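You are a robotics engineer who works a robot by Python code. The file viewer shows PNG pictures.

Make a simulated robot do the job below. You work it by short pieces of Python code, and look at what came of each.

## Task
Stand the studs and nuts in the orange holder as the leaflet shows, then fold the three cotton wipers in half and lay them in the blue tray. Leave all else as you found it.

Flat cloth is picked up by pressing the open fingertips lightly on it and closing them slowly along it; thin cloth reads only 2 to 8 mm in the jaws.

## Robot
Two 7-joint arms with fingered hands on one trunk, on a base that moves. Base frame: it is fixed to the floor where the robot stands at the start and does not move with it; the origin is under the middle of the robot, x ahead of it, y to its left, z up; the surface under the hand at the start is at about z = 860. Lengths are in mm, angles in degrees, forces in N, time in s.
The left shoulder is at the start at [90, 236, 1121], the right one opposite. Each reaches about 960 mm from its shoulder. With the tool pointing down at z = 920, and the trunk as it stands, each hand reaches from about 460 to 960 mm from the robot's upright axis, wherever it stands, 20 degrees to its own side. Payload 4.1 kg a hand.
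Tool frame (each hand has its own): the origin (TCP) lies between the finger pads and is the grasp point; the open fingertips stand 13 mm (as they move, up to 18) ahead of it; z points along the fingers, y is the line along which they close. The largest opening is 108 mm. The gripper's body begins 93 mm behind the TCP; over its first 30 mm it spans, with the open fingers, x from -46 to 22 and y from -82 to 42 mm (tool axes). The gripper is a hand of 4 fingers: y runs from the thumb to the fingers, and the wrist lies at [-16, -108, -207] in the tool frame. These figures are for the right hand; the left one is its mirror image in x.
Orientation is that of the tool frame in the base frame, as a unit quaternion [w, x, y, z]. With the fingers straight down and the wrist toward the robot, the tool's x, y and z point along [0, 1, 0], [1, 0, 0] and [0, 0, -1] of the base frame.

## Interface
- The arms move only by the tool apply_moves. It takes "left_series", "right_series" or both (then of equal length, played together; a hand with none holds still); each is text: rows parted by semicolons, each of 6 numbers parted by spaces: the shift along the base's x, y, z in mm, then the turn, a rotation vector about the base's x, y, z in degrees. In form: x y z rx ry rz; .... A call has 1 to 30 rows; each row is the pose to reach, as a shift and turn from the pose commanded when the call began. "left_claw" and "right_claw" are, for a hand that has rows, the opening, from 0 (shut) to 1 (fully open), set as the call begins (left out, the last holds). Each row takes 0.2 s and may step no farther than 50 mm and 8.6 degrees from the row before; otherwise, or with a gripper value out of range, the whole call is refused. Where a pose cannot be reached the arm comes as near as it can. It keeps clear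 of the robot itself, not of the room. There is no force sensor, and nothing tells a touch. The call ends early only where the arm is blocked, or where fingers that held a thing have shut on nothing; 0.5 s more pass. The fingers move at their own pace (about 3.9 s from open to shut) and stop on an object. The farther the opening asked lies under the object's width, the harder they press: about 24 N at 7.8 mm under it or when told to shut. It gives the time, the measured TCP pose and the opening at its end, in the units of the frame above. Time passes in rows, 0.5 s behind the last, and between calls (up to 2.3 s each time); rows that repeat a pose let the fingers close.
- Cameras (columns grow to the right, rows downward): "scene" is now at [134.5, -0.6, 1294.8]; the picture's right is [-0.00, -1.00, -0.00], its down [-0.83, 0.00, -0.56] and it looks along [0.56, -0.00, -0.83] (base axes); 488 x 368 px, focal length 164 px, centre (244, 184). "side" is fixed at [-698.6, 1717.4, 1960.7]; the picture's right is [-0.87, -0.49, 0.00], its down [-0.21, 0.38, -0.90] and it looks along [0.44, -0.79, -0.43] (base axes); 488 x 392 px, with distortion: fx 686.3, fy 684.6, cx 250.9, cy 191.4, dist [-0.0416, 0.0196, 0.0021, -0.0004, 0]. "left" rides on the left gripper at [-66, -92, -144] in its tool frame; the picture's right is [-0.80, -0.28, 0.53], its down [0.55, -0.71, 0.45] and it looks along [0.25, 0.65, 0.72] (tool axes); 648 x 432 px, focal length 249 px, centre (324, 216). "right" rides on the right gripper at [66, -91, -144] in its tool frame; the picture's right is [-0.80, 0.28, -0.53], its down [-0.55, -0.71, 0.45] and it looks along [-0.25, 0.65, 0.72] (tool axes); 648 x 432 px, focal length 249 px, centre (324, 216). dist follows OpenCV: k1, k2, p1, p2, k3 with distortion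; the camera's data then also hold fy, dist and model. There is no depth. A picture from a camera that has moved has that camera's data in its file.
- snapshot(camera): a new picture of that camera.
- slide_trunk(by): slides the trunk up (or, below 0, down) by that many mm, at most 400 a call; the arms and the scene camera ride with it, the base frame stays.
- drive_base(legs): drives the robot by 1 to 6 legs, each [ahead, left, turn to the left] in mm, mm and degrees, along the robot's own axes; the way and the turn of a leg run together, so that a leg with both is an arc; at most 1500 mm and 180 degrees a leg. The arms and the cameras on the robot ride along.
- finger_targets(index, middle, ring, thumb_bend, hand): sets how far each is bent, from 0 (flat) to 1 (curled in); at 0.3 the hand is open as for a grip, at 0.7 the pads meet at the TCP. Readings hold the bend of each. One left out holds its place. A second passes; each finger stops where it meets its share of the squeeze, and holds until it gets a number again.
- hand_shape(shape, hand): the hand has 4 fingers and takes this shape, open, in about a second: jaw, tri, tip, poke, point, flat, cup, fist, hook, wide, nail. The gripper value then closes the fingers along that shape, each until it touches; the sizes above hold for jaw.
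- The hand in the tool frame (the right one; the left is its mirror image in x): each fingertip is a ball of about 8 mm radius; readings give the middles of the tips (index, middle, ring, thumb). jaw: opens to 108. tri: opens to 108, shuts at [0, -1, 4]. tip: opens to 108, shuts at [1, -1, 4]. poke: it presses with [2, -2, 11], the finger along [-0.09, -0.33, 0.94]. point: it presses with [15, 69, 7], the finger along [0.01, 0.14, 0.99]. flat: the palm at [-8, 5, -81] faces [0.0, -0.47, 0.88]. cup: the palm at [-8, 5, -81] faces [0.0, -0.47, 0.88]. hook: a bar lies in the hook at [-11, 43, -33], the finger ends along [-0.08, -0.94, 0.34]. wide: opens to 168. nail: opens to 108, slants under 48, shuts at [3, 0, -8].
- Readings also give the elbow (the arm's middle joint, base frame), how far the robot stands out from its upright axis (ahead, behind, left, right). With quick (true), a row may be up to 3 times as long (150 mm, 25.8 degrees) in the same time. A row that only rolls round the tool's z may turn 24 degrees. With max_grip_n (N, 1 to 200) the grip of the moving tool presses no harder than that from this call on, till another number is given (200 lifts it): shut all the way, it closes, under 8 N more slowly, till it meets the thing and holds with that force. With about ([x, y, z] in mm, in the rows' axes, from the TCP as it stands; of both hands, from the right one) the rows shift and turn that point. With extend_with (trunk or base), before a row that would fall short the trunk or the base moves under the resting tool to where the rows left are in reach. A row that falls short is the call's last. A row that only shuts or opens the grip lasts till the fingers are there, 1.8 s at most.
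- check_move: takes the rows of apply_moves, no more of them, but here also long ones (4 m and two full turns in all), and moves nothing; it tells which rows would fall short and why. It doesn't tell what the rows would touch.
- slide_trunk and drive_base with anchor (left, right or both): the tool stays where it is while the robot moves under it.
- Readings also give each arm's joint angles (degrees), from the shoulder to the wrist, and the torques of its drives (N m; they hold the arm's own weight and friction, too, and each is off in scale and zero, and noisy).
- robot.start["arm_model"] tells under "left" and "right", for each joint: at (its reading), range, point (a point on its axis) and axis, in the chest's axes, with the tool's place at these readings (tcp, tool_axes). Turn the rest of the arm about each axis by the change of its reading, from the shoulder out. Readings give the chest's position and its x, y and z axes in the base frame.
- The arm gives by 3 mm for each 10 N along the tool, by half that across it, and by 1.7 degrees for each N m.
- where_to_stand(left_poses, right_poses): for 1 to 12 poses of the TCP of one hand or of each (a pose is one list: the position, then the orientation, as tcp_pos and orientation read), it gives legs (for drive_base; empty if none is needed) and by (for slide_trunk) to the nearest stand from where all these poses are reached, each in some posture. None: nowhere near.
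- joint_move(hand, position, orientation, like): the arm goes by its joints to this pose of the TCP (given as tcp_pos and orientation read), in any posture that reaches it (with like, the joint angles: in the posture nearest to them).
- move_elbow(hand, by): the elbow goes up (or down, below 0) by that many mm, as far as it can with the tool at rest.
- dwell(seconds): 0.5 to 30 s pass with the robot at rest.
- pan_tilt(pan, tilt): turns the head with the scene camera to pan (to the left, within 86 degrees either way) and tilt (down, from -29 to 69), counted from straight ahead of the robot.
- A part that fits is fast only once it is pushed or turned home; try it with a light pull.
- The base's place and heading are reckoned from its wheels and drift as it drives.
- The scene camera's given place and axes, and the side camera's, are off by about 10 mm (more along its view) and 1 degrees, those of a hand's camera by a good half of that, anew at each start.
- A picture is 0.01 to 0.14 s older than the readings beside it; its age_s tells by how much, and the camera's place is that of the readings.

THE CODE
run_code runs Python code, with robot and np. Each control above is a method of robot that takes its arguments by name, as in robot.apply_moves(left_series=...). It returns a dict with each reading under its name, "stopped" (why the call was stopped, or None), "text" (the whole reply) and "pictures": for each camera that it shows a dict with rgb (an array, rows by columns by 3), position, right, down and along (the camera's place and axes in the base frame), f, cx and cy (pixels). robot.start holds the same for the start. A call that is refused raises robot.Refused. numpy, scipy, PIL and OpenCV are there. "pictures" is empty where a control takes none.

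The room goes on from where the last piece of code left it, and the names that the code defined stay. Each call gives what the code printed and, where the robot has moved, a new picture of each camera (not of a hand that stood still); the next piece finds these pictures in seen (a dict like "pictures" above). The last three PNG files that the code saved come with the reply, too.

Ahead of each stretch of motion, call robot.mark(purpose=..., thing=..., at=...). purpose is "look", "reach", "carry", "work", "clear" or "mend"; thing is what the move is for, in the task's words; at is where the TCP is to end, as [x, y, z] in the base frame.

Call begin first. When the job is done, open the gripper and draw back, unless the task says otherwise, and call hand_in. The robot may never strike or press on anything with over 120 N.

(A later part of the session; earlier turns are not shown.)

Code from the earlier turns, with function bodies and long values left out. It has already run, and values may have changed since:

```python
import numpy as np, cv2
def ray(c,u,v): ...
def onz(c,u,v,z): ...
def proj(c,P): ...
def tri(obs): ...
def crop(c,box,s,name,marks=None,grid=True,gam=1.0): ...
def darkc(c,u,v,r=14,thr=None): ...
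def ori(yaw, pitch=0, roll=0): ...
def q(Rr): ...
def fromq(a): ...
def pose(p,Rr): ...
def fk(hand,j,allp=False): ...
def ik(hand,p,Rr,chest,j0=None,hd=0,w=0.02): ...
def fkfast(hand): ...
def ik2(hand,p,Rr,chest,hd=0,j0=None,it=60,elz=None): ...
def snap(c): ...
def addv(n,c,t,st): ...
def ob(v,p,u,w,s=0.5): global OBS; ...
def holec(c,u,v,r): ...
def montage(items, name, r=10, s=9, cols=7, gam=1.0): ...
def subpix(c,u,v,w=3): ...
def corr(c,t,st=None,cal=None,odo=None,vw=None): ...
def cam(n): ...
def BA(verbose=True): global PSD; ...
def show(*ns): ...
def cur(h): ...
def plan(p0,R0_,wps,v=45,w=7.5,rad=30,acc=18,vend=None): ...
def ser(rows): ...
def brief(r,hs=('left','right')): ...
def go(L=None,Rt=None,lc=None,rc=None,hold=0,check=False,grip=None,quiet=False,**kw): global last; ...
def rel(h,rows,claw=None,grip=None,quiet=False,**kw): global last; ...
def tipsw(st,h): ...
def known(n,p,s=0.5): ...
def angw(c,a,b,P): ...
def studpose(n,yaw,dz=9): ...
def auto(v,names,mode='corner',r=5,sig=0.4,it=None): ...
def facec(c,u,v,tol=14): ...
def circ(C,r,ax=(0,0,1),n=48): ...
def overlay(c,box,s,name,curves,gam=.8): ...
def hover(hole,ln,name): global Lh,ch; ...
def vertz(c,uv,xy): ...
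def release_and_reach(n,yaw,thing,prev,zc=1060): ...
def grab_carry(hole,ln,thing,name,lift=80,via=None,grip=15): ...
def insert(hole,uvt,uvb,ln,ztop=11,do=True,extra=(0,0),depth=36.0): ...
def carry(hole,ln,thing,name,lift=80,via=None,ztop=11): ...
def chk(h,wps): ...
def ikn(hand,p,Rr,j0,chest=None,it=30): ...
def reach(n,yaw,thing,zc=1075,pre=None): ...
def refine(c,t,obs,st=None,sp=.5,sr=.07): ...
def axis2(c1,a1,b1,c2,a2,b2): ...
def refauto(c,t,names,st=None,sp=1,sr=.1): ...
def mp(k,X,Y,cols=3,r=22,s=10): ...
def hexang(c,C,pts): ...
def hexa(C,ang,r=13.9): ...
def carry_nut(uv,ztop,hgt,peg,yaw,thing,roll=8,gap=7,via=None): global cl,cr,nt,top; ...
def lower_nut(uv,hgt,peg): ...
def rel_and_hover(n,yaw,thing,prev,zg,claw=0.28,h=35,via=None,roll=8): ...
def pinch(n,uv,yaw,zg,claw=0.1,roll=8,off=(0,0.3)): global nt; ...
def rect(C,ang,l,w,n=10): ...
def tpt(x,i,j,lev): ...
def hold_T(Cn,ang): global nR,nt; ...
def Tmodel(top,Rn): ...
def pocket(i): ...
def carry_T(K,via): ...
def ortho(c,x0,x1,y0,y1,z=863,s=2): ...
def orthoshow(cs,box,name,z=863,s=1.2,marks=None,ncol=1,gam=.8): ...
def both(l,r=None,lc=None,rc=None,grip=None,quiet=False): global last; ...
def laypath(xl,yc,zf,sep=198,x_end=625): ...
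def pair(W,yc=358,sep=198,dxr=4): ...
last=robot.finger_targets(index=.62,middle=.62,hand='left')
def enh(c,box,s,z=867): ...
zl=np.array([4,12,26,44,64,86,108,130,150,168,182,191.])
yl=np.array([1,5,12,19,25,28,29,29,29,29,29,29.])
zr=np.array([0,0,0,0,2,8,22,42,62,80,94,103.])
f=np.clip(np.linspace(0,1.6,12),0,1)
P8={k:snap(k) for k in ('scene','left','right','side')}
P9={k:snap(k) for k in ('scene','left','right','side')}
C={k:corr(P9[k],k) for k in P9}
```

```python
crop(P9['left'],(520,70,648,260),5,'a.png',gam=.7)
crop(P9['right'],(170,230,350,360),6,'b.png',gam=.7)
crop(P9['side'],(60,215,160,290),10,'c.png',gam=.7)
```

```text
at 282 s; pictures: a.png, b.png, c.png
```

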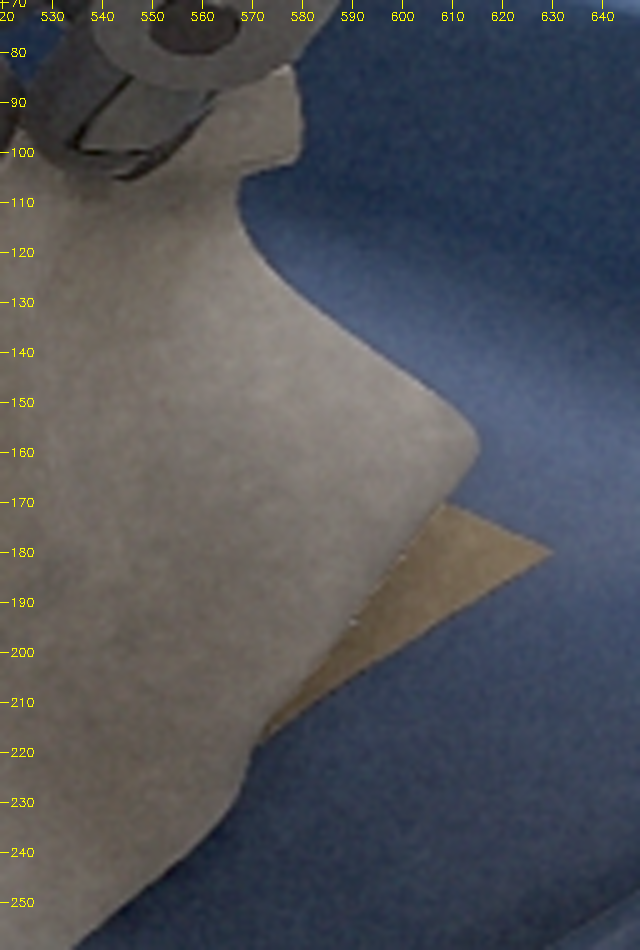

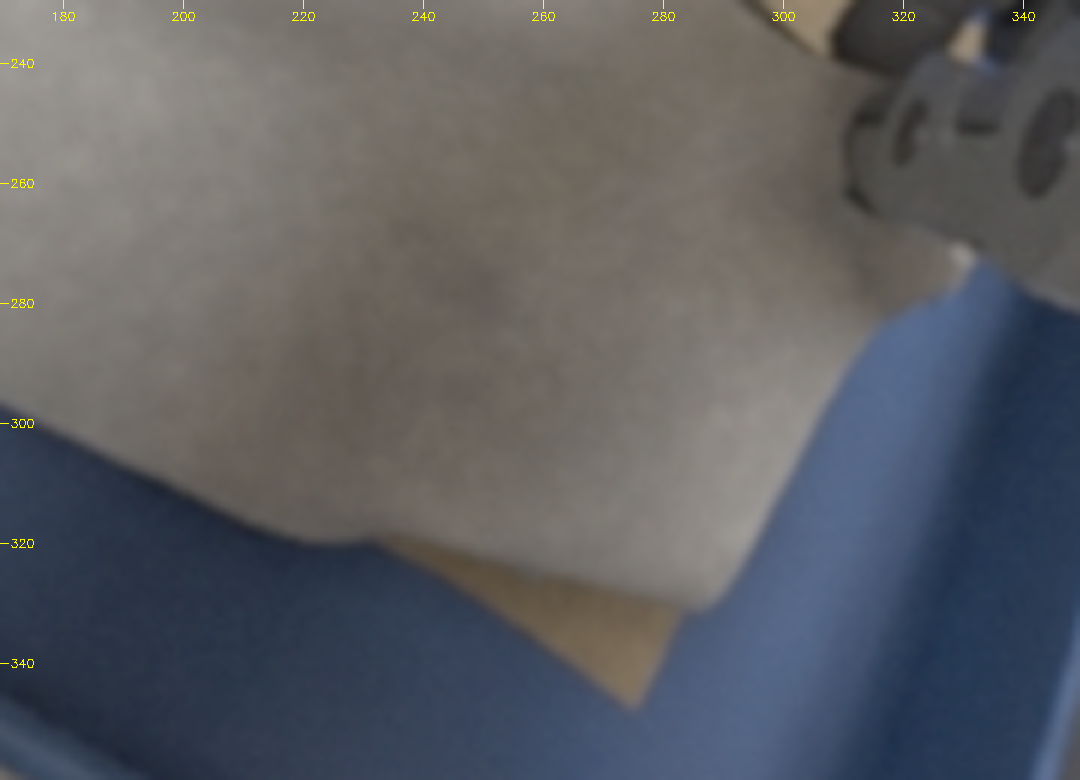

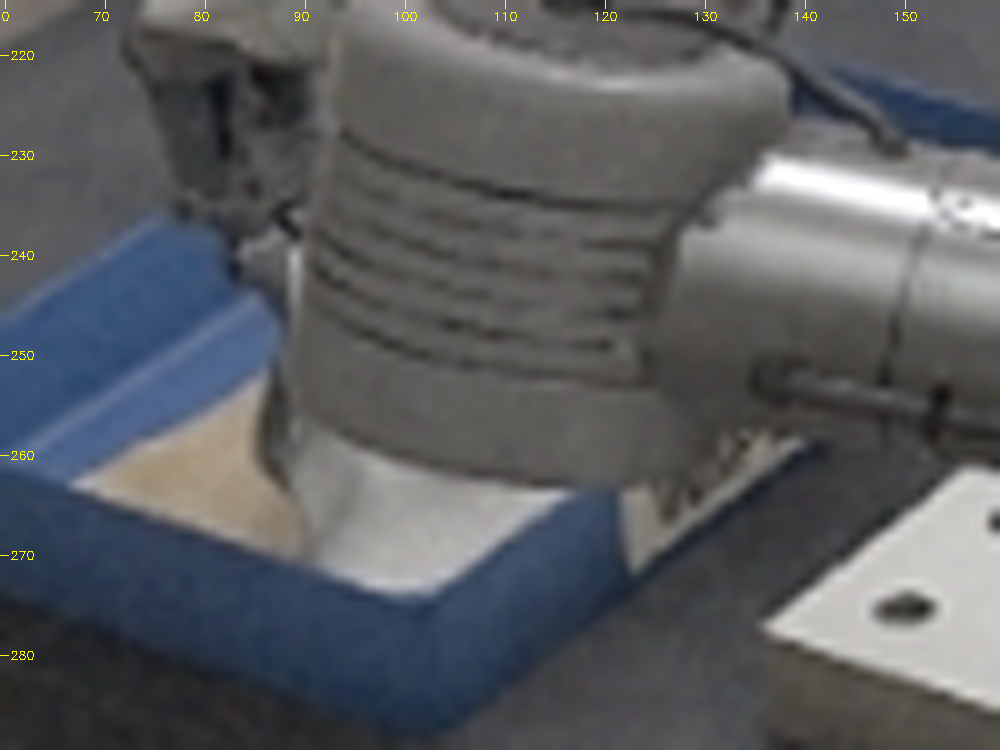

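```python
robot.mark(purpose="mend",thing="white wiper",at=[542,266,892])
go(**pair([(558,990),(575,1022),(652,1018),(655,1000)],yc=354.5,sep=177,dxr=0),v=24,acc=8,rad=22)
P9={k:snap(k) for k in ('scene','left','right','side')}
crop(P9['left'],(290,40,648,360),3,'a.png',gam=.7)
crop(P9['right'],(0,40,350,360),3,'b.png',gam=.7)
crop(P9['side'],(40,205,150,290),10,'c.png',gam=.7)
```

```text
t 284.9 stopped None
left [655.2, 443.2, 1000.3] rot [-0.2  0.  -6.6] w 1.5 tips [[-8.9, 15.4, 3.9], [9.6, 9.7, 2.8], [26.9, -4.9, -71.8], [-2.4, 1.6, 2.0]] elbow [248.0, 649.0, 1215.0] j [97.4, 41.6, -90.1, 70.2, 79.5, -55.4, 49.8]
right [654.5, 266.4, 999.7] rot [-0.1  0.2  6.2] w 3.2 tips [[8.8, 15.7, 4.6], [-9.5, 5.8, 1.1], [-27.2, -4.1, -70.4], [3.4, 1.9, 0.9]] elbow [261.0, 62.0, 1223.0] j [102.9, 27.6, -99.9, 36.4, -75.8, 53.8, -155.2]
at 285 s; pictures: scene, right, left, side, a.png, b.png, c.png
```

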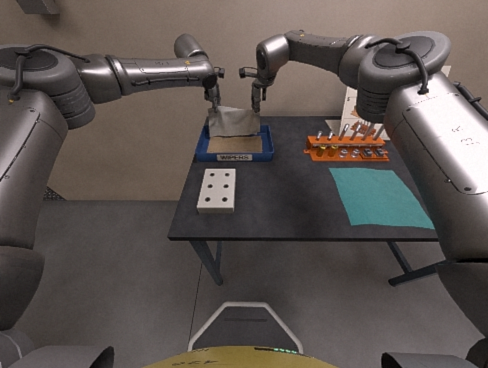

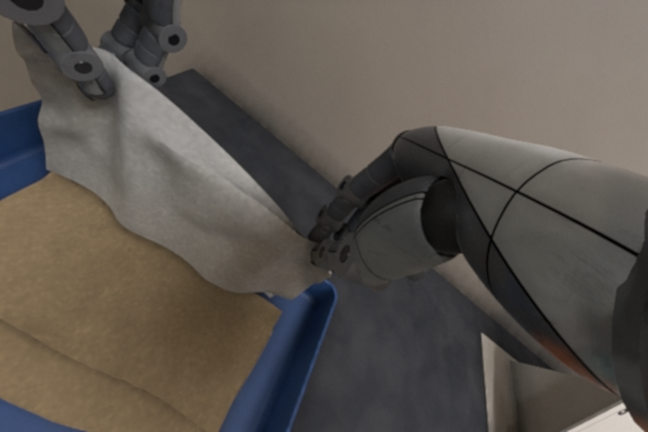

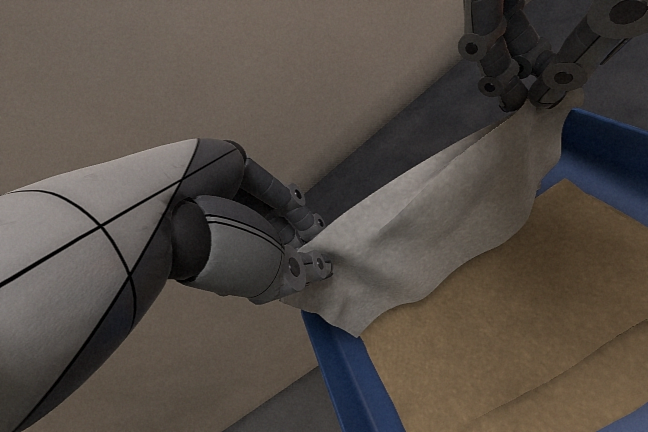

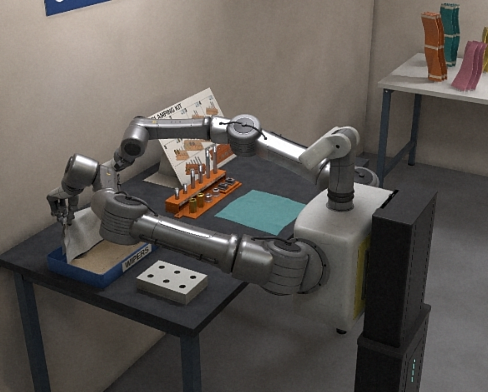

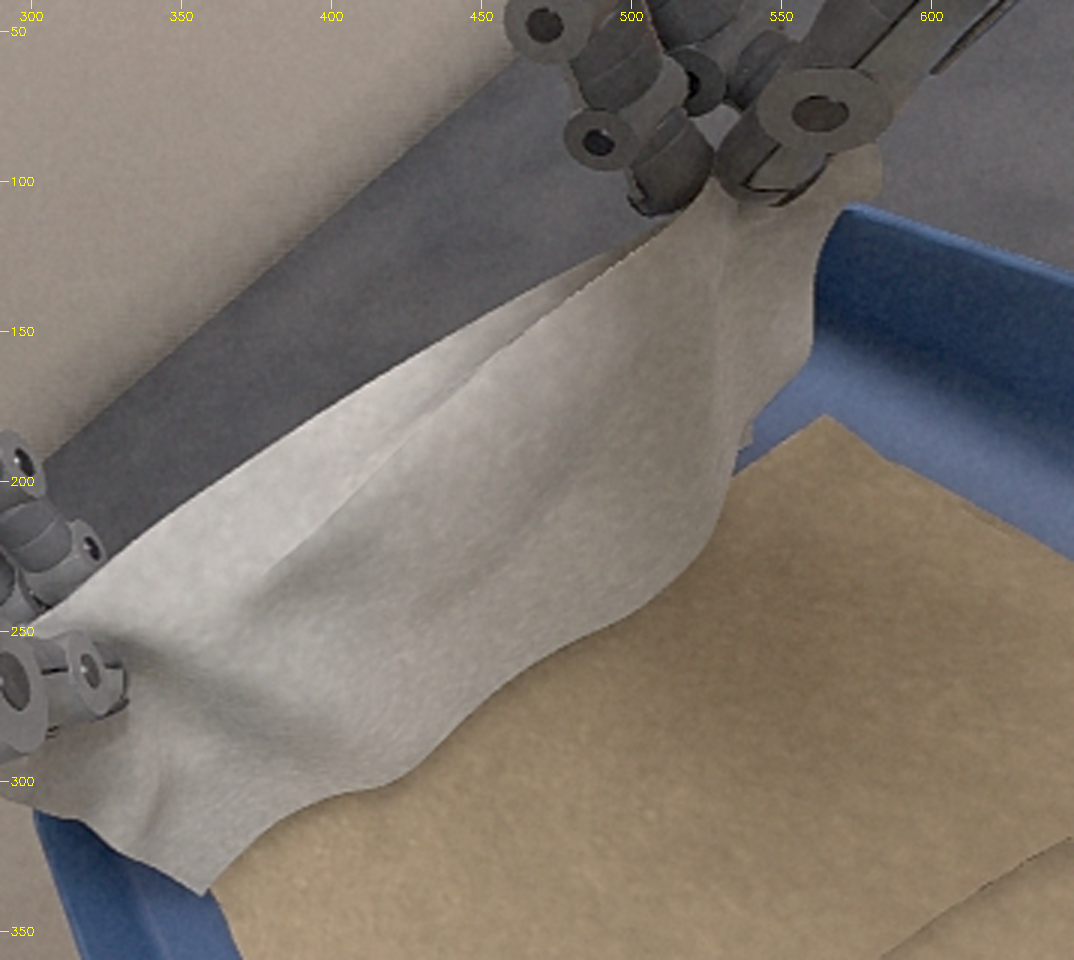

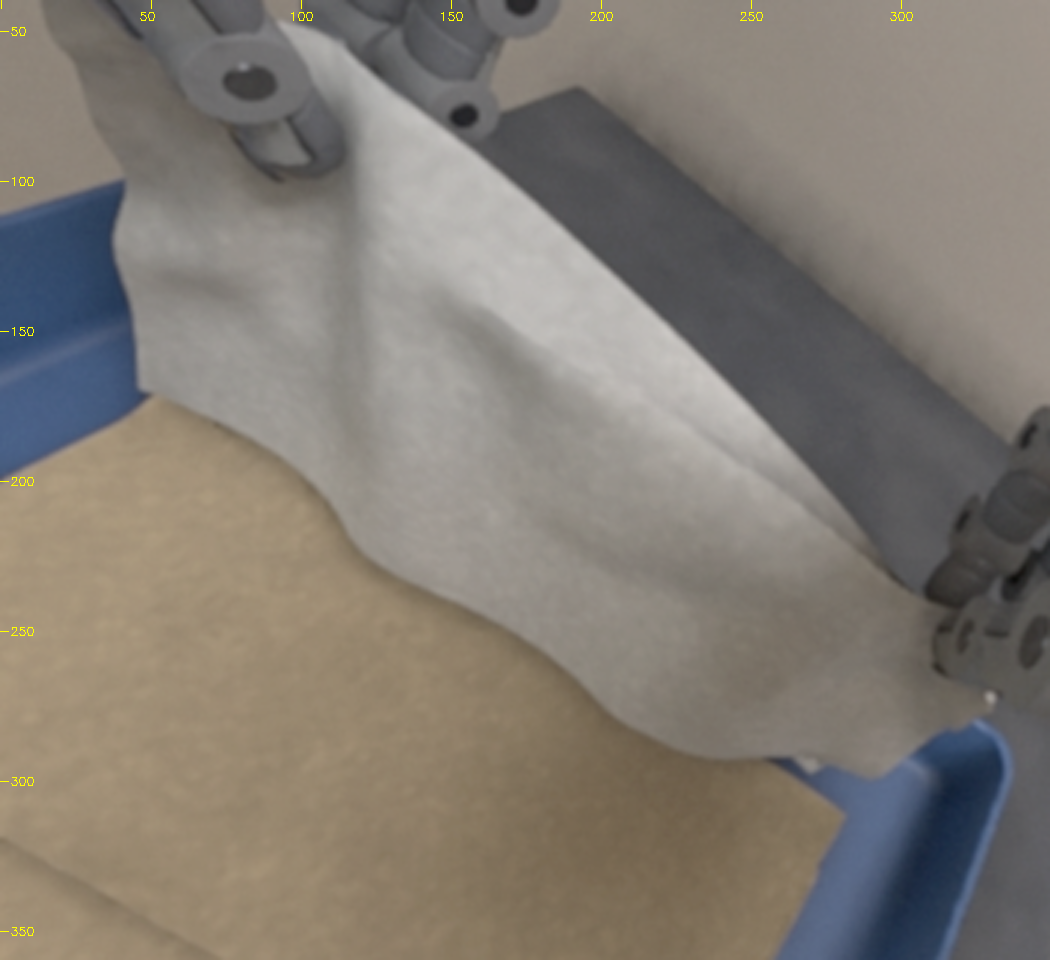

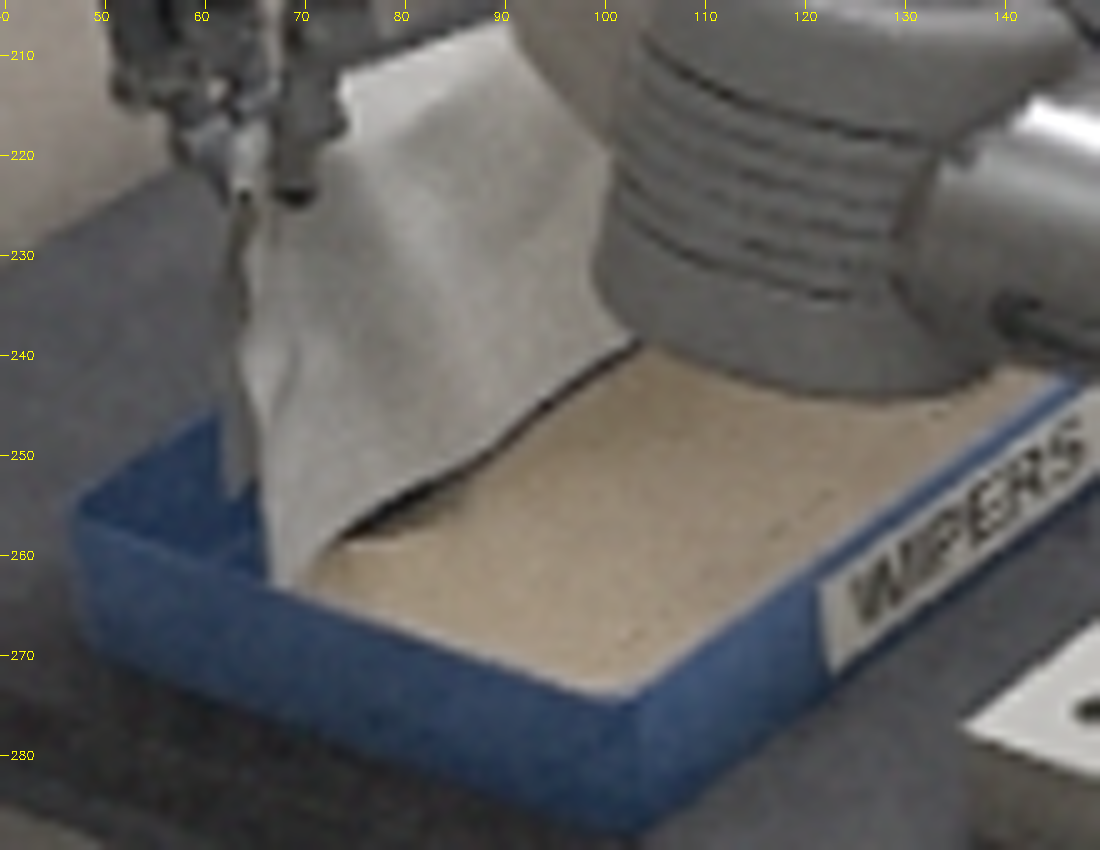

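```python
go(**pair([(646,982),(600,945),(545,900)],yc=354.5,sep=177,dxr=0),v=20,acc=8,rad=22)
P9={k:snap(k) for k in ('scene','left','right','side')}
C={k:corr(P9[k],k) for k in P9}
orthoshow([C['left'],C['right']],(470,700,190,530),'a.png',z=875,s=2.4,gam=.7)
```

```text
t 287.7 stopped None
left [544.2, 442.3, 900.2] rot [-0.2  0.  -6.5] w 1.5 tips [[-8.9, 15.4, 3.9], [9.6, 9.7, 2.8], [26.9, -4.9, -71.8], [-2.4, 1.6, 2.0]] elbow [220.0, 730.0, 1181.0] j [89.2, 52.7, -93.9, 101.6, 56.9, -55.3, 76.8]
right [544.3, 265.0, 900.7] rot [-0.1  0.1  6.2] w 3.2 tips [[8.8, 15.7, 4.6], [-9.5, 5.8, 1.1], [-27.2, -4.1, -70.4], [3.4, 1.9, 0.9]] elbow [244.0, 7.0, 1258.0] j [106.8, 37.1, -111.6, 73.8, -92.7, 42.5, -119.8]
at 288 s; pictures: scene, right, left, side, a.png
```

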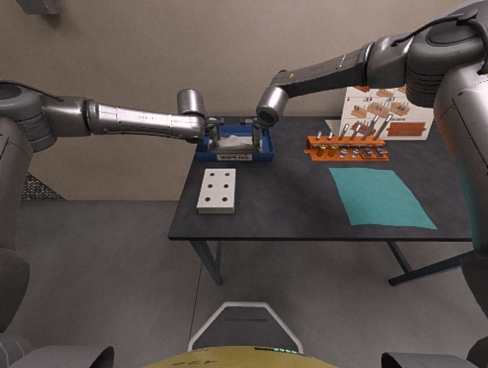

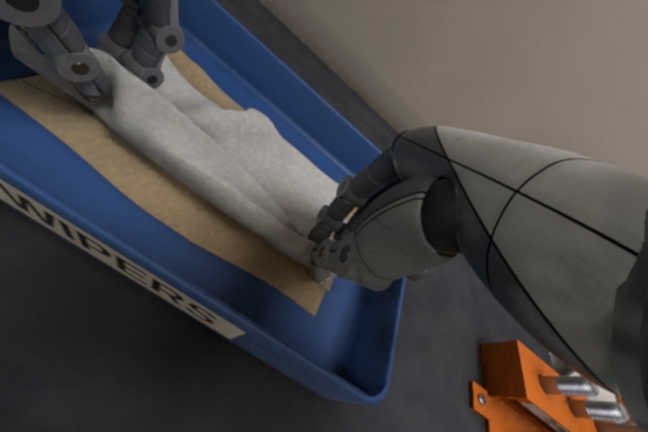

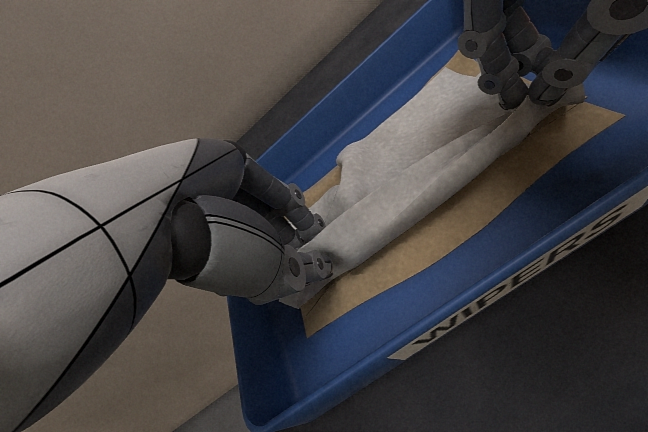

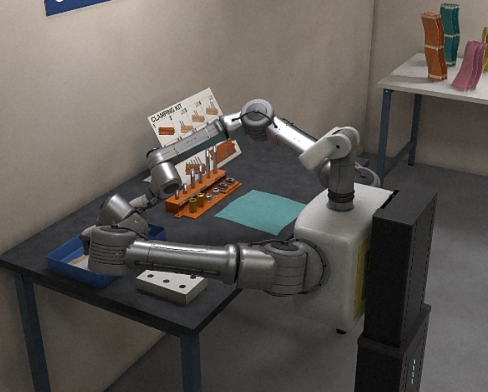

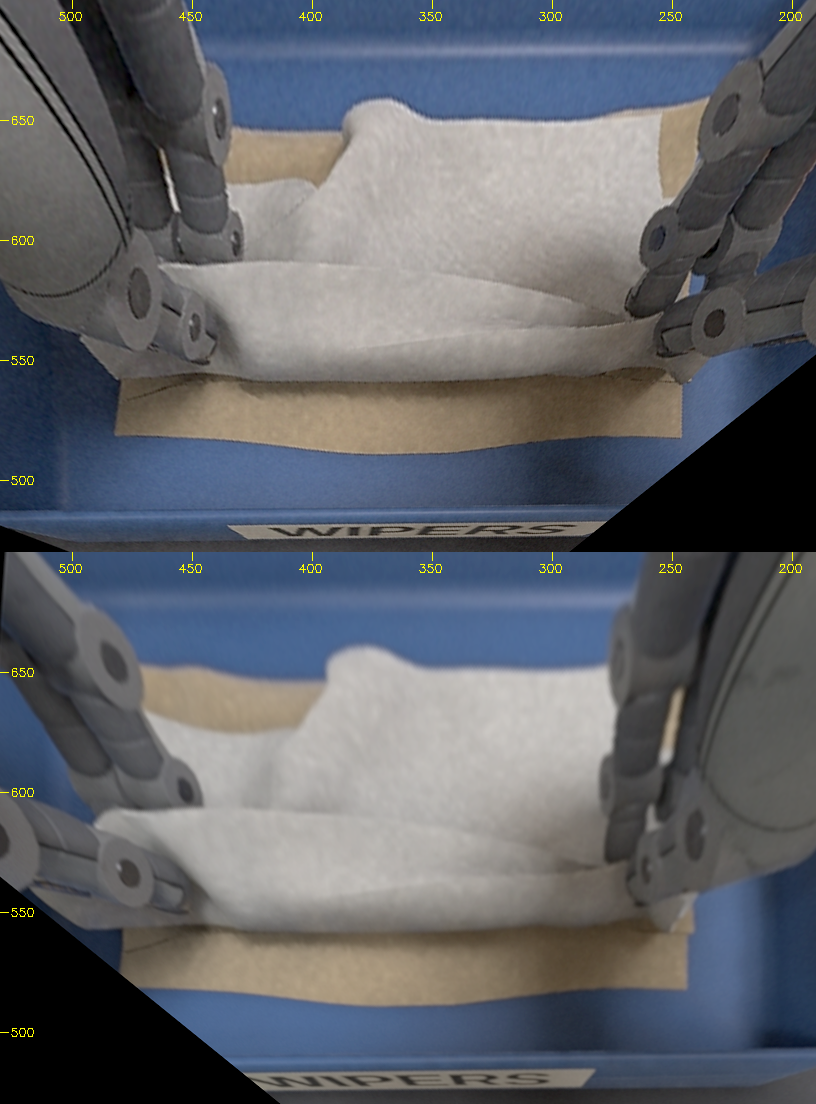

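```python
robot.mark(purpose="mend",thing="white wiper",at=[565,268,915])
rel('right',[[0,0,0]]*4+[[2,0,5],[6,0,14],[12,0,24],[16,0,30]],claw=.42)
P10={k:snap(k) for k in ('scene','left','right','side')}
C={k:corr(P10[k],k) for k in P10}
orthoshow([C['left'],C['right']],(490,690,210,510),'a.png',z=878,s=2.8,gam=.8)
crop(P10['left'],(380,30,648,250),4,'b.png',gam=.8)
crop(P10['right'],(120,100,380,350),4,'c.png',gam=.8)
```

```text
t 290.8 stopped None
right [560.2, 265.7, 930.3] rot [-0.1  0.2  6.2] w 42.8 tips [[8.7, 30.3, 4.1], [-9.1, 31.2, 4.4], [-26.9, -7.1, -60.6], [-2.9, -30.9, 2.8]] elbow [243.0, 7.0, 1261.0] j [107.1, 37.3, -109.2, 69.7, -88.6, 44.9, -126.3]
at 291 s; pictures: scene, right, side, a.png, b.png, c.png
```

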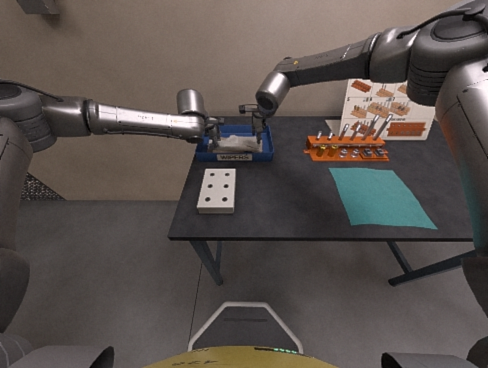

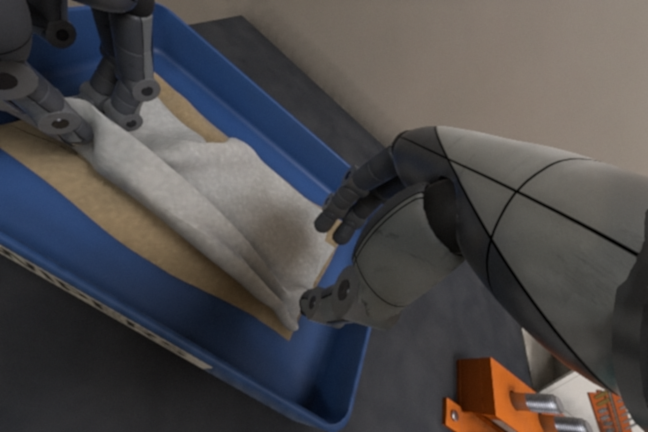

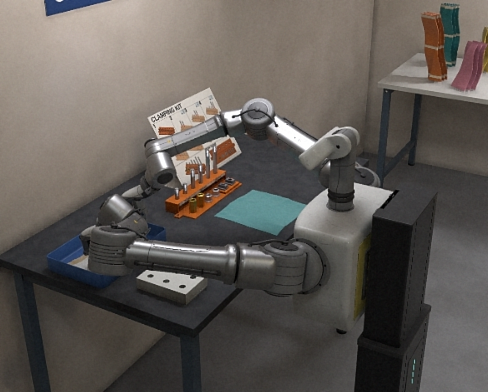

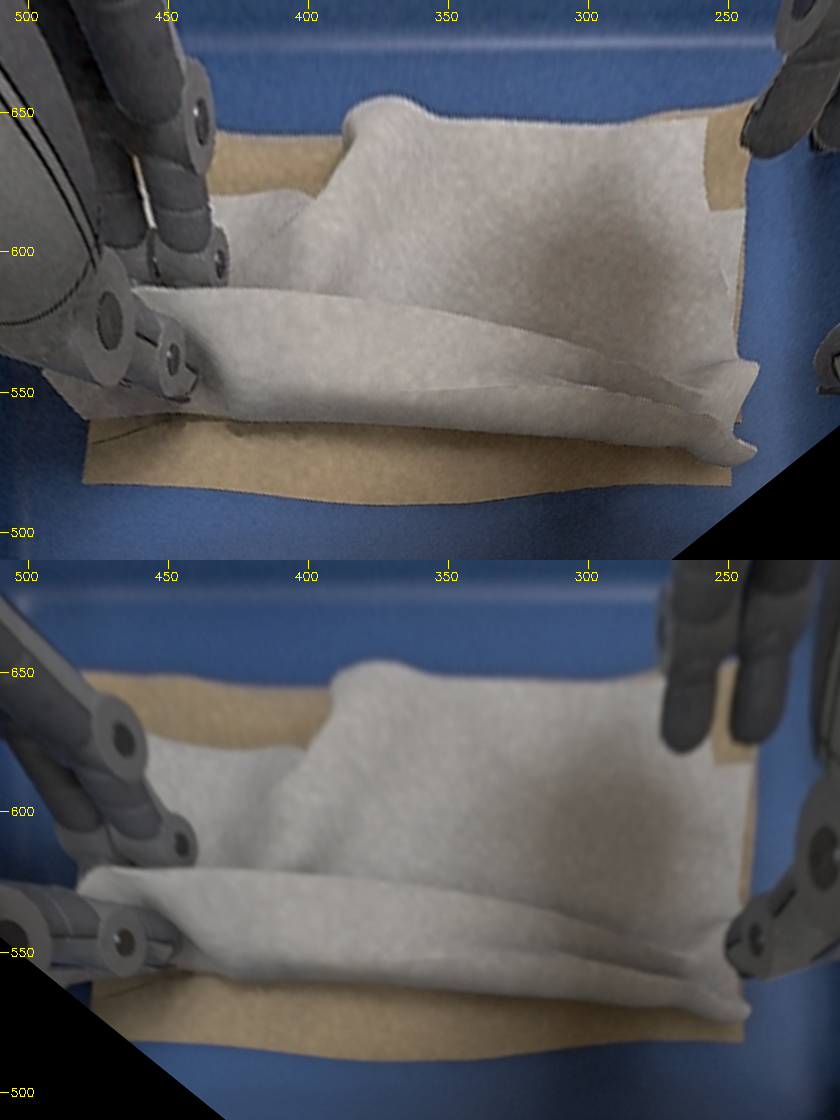

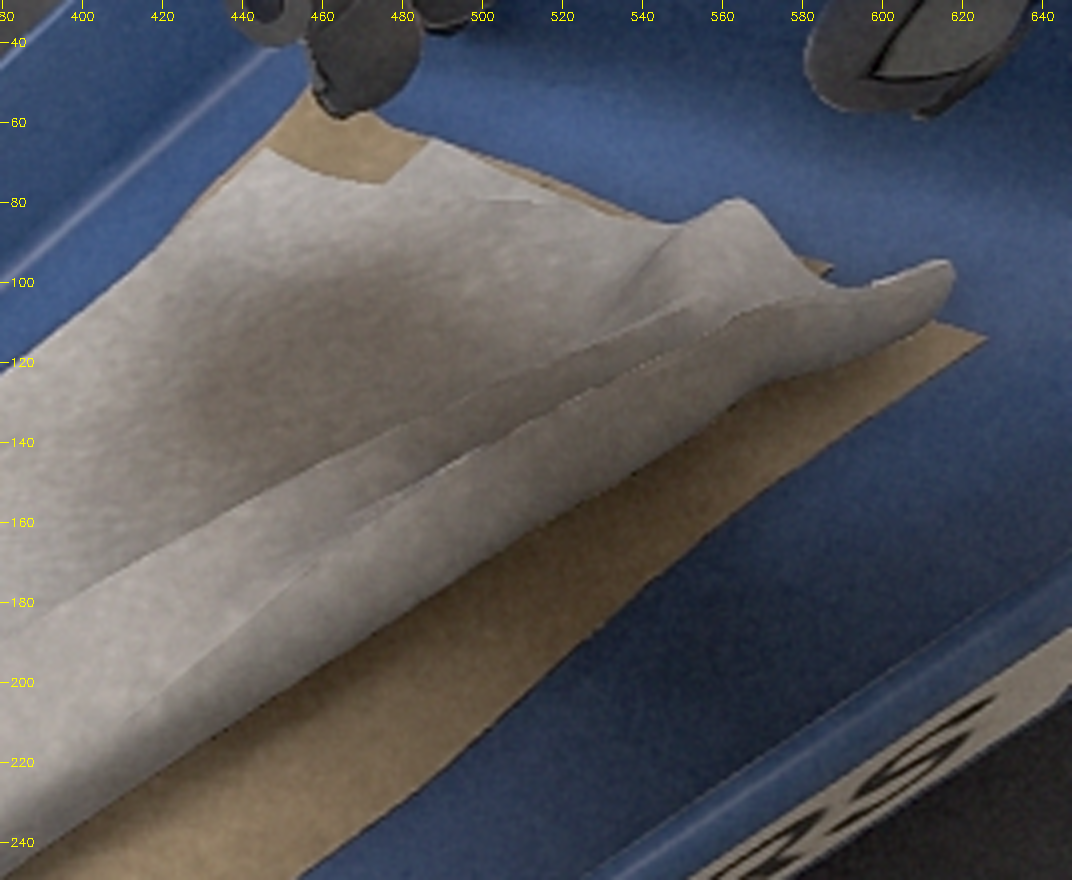

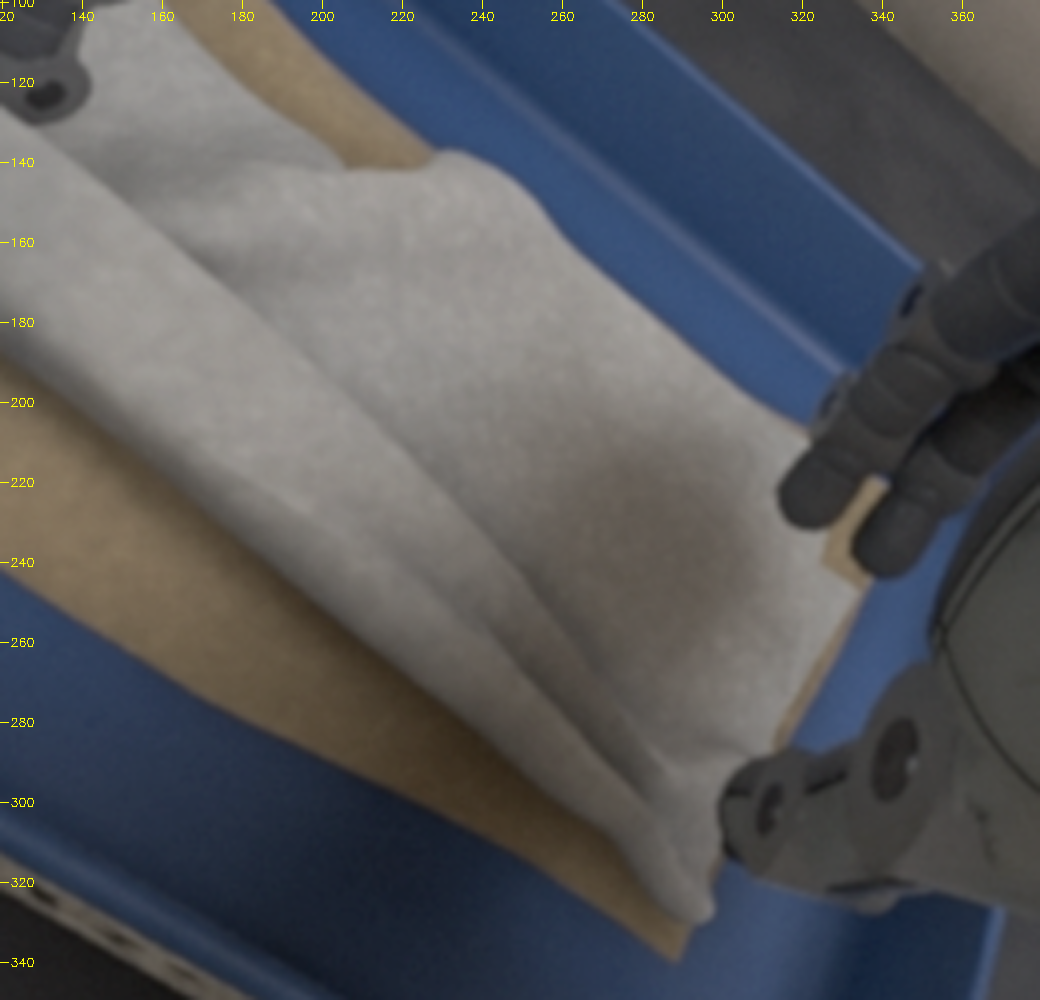

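```python
L_,R_=C['left'],C['right']
print('apex edge',tri([(L_,617,97),(R_,296,329)]))
print('ridge1 end',tri([(L_,555,104),(R_,287,294)]))
print('near ridge knee',tri([(L_,570,125),(R_,271,307)]))
print('top corner notch',tri([(L_,475,75),(R_,325,240)]))
print('bottom corner',tri([(L_,487,64),(R_,336,246)]))
print('tan corner',tri([(L_,626,114),(R_,289,340)]))
print('flute',tri([(L_,345,150),(R_,235,137)]))
# silhouette curves by epipolar matching
def match(cl,pl_,cr,pr_):
    from scipy.interpolate import interp1d
    pr_=np.array(pr_,float);t=np.linspace(0,len(pr_)-1,400);q=interp1d(np.arange(len(pr_)),pr_,axis=0)(t)
    for u,v in pl_:
        best=min(((np.abs(tri([(cl,u,v),(cr,a,b)])[1]).sum(),a,b) for a,b in q[::3]))
        print((u,v),tri([(cl,u,v),(cr,best[1],best[2])])[0].round(1),round(best[0],2))
print('ridge1');match(L_,[(400,177),(440,157),(480,135),(520,118),(550,106)],R_,[(120,126),(160,160),(200,194),(230,223),(252,246),(270,272),(287,294)])
print('ridge4');match(L_,[(480,152),(520,131),(550,115),(570,105)],R_,[(180,218),(215,238),(240,255),(265,283),(283,302),(292,318)])
crop(P10['scene'],(195,115,285,170),12,'a.png',gam=.8)
```

```text
apex edge (array([526.32, 244.56, 881.93]), [array([-0.8, -0.2]), array([-0.2,  0.5])])
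ridge1 end (array([541.84, 266.35, 889.51]), [array([-0.4, -0.1]), array([-0.1,  0.3])])
near ridge knee (array([528.32, 271.08, 884.32]), [array([-1.1, -0.4]), array([-0.3,  0.7])])
top corner notch (array([619.71, 253.22, 874.47]), [array([-0.5, -0.2]), array([-0.1,  0.4])])
bottom corner (array([624.6 , 237.96, 871.31]), [array([-1. , -0.4]), array([-0.2,  0.8])])
tan corner (array([521.03, 240.84, 868.3 ]), [array([-0.7, -0.2]), array([-0.1,  0.4])])
flute (array([617.5 , 376.61, 907.94]), [array([-2.8, -1.7]), array([-0.9,  3.1])])
ridge1
(400, 177) [556.8 361.6 907.2] 0.2
(440, 157) [559.6 331.4 893.7] 0.3
(480, 135) [553.6 305.9 894. ] 0.6
(520, 118) [545.6 285.8 894.4] 0.3
(550, 106) [542.9 268.1 888.9] 0.0
ridge4
(480, 152) [543.6 315.1 894.1] 0.0
(520, 131) [538.9 292.2 893.3] 0.0
(550, 115) [535.2 277.  893.9] 0.2
(570, 105) [533.6 266.3 892.3] 0.0
at 291 s; pictures: a.png
```

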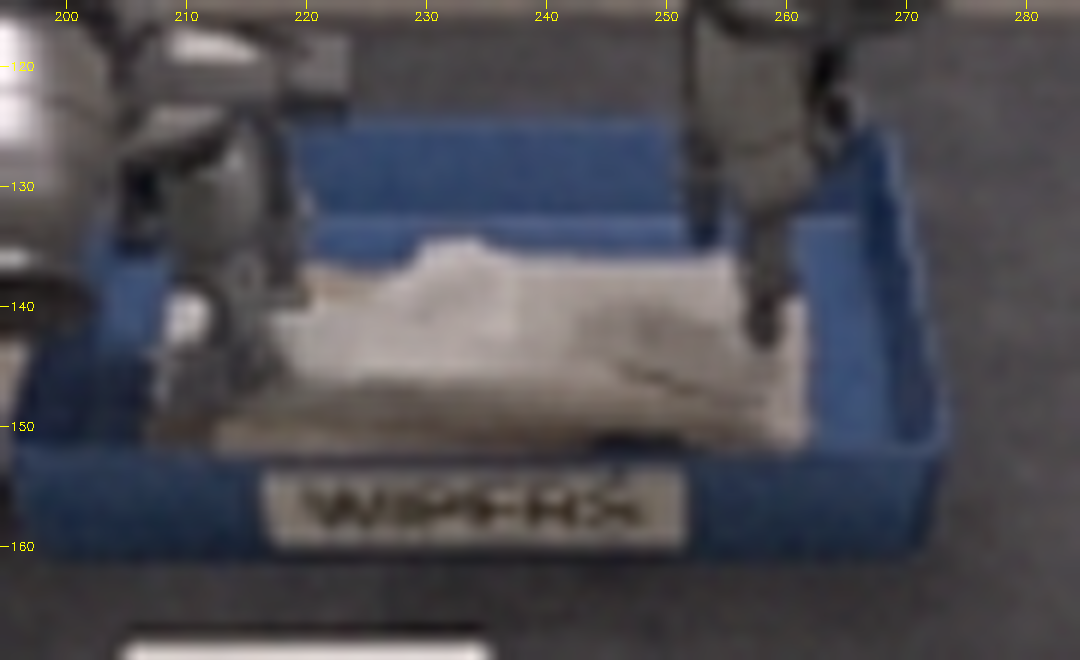

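```python
g3=np.array([539,275,886.]);RR=ori(1)
robot.mark(purpose="mend",thing="white wiper",at=g3.tolist())
go(Rt=[(g3+[1,0,28],RR),(g3,RR)],rc=.3,v=14,acc=6,vend=3,rad=12,hold=0)
print(tipsw(last,'right').round(1))
pp=snap('left');crop(pp,(440,30,648,200),5,'a.png',gam=.8)
```

```text
t 293.4 stopped None
right [539.2, 274.8, 885.7] rot [0.  0.2 1.1] w 33.0 tips [[8.7, 23.0, 4.2], [-9.2, 24.4, 4.2], [-26.9, -8.1, -59.7], [-2.0, -23.9, 3.3]] elbow [247.0, 28.0, 1259.0] j [108.1, 33.9, -114.3, 73.9, -94.6, 43.6, -110.5]
[[562.  284.  881.4]
 [563.8 266.1 881.4]
 [531.8 247.7 945.4]
 [515.3 272.3 882.5]]
at 293 s; pictures: scene, right, side, a.png
```

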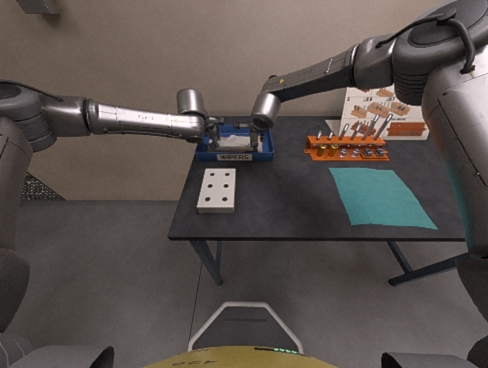

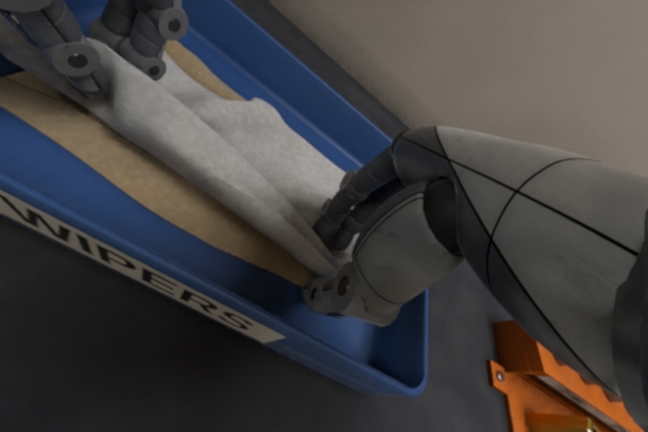

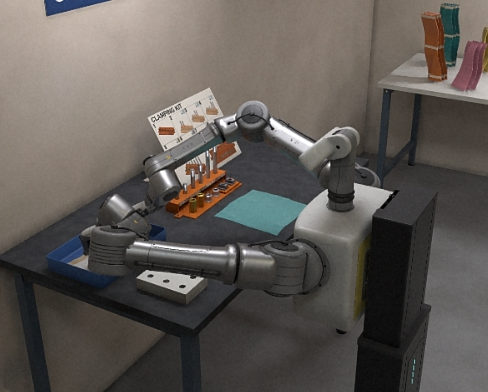

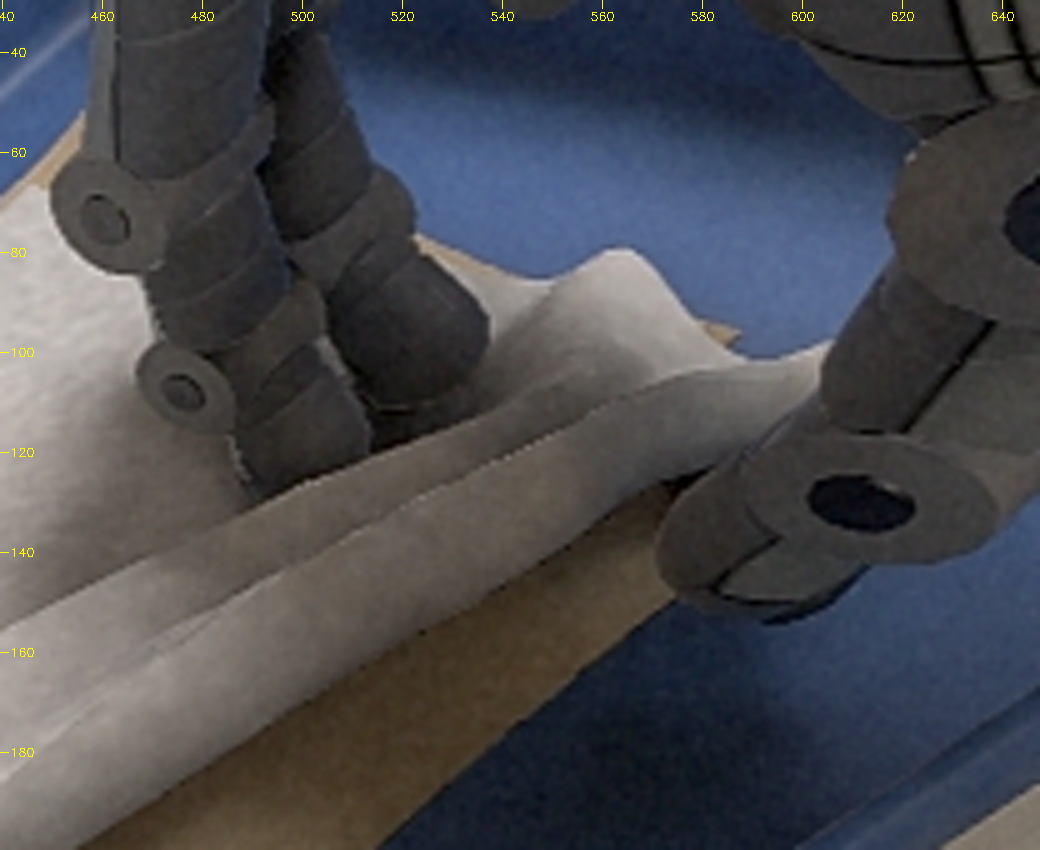

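```python
rel('right',[[0,0,-1.5]]*7,claw=0)
pp=snap('left');crop(pp,(440,30,648,200),5,'a.png',gam=.8)
print(tipsw(last,'right').round(1))
```

```text
t 295.3 stopped None
right [540.0, 274.9, 884.6] rot [0.  0.2 1.1] w 0.0 tips [[10.3, 3.2, 3.4], [-8.5, 4.6, 5.5], [-26.9, -8.1, -59.7], [0.5, -12.4, 3.7]] elbow [248.0, 29.0, 1258.0] j [107.9, 33.8, -114.3, 73.7, -94.6, 43.6, -110.6]
[[543.  285.3 881.2]
 [544.8 266.5 879.1]
 [532.6 247.8 944.3]
 [527.6 275.2 880.9]]
at 296 s; pictures: scene, right, side, a.png
```

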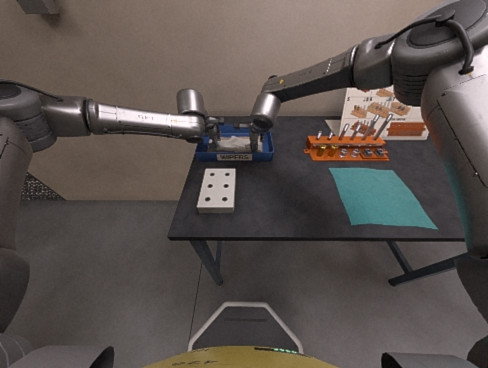

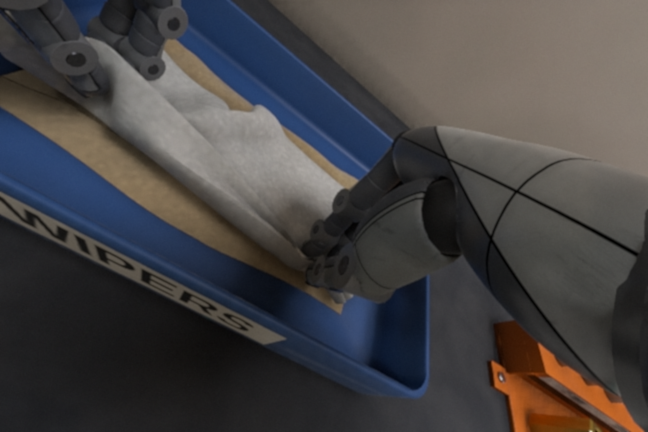

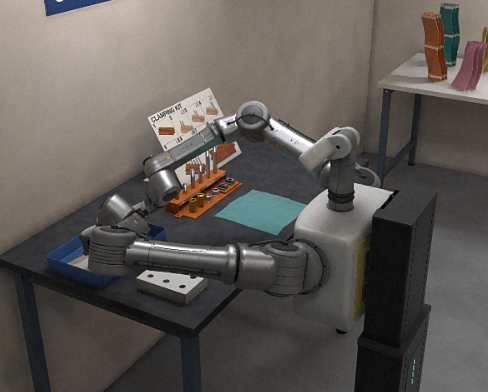

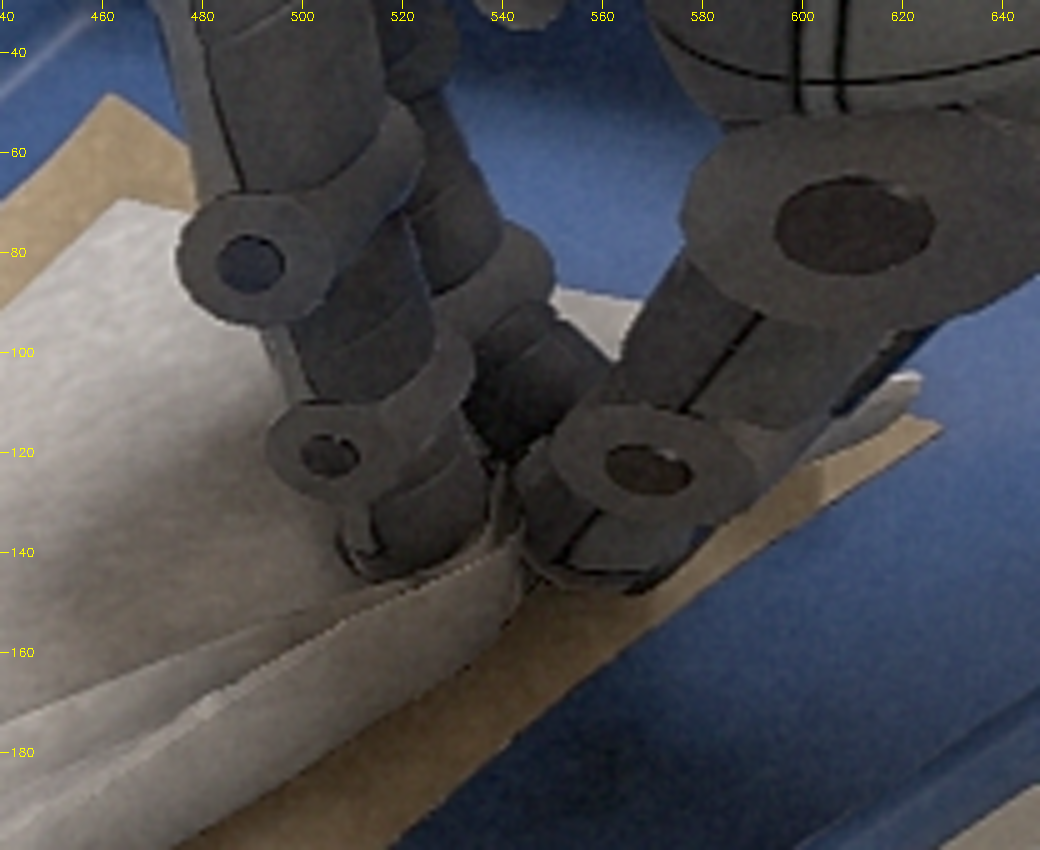

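```python
go(L=[(np.array([546,441.5,912.]),None),(np.array([600,441.5,965.]),None),(np.array([640,441.5,1012.]),None)],Rt=[(np.array([546,275,908.]),ori(1)),(np.array([603,275,964.]),ori(3)),(np.array([645,275,1012.]),ori(4))],v=18,acc=4,rad=15)
P11={k:snap(k) for k in ('scene','left','right','side')}
crop(P11['left'],(290,40,648,360),3,'a.png',gam=.7)
crop(P11['scene'],(195,90,285,170),12,'b.png',gam=.8)
crop(P11['side'],(40,195,150,290),10,'c.png',gam=.7)
```

```text
t 299.4 stopped None
left [640.0, 440.9, 1011.6] rot [-0.2  0.2 -6.6] w 1.5 tips [[-8.9, 15.4, 3.9], [9.6, 9.7, 2.8], [26.9, -4.9, -71.8], [-2.4, 1.6, 2.0]] elbow [242.0, 661.0, 1226.0] j [98.6, 43.9, -90.4, 74.9, 79.0, -56.5, 52.5]
right [645.2, 274.7, 1011.6] rot [-0.2 -0.3  4. ] w 0.0 tips [[10.6, 3.8, 4.3], [-11.5, 1.2, 3.9], [-27.4, -5.9, -70.9], [0.6, -9.6, 3.9]] elbow [257.0, 63.0, 1239.0] j [105.5, 28.2, -101.9, 39.8, -76.7, 54.3, -149.5]
at 300 s; pictures: scene, right, left, side, a.png, b.png, c.png
```

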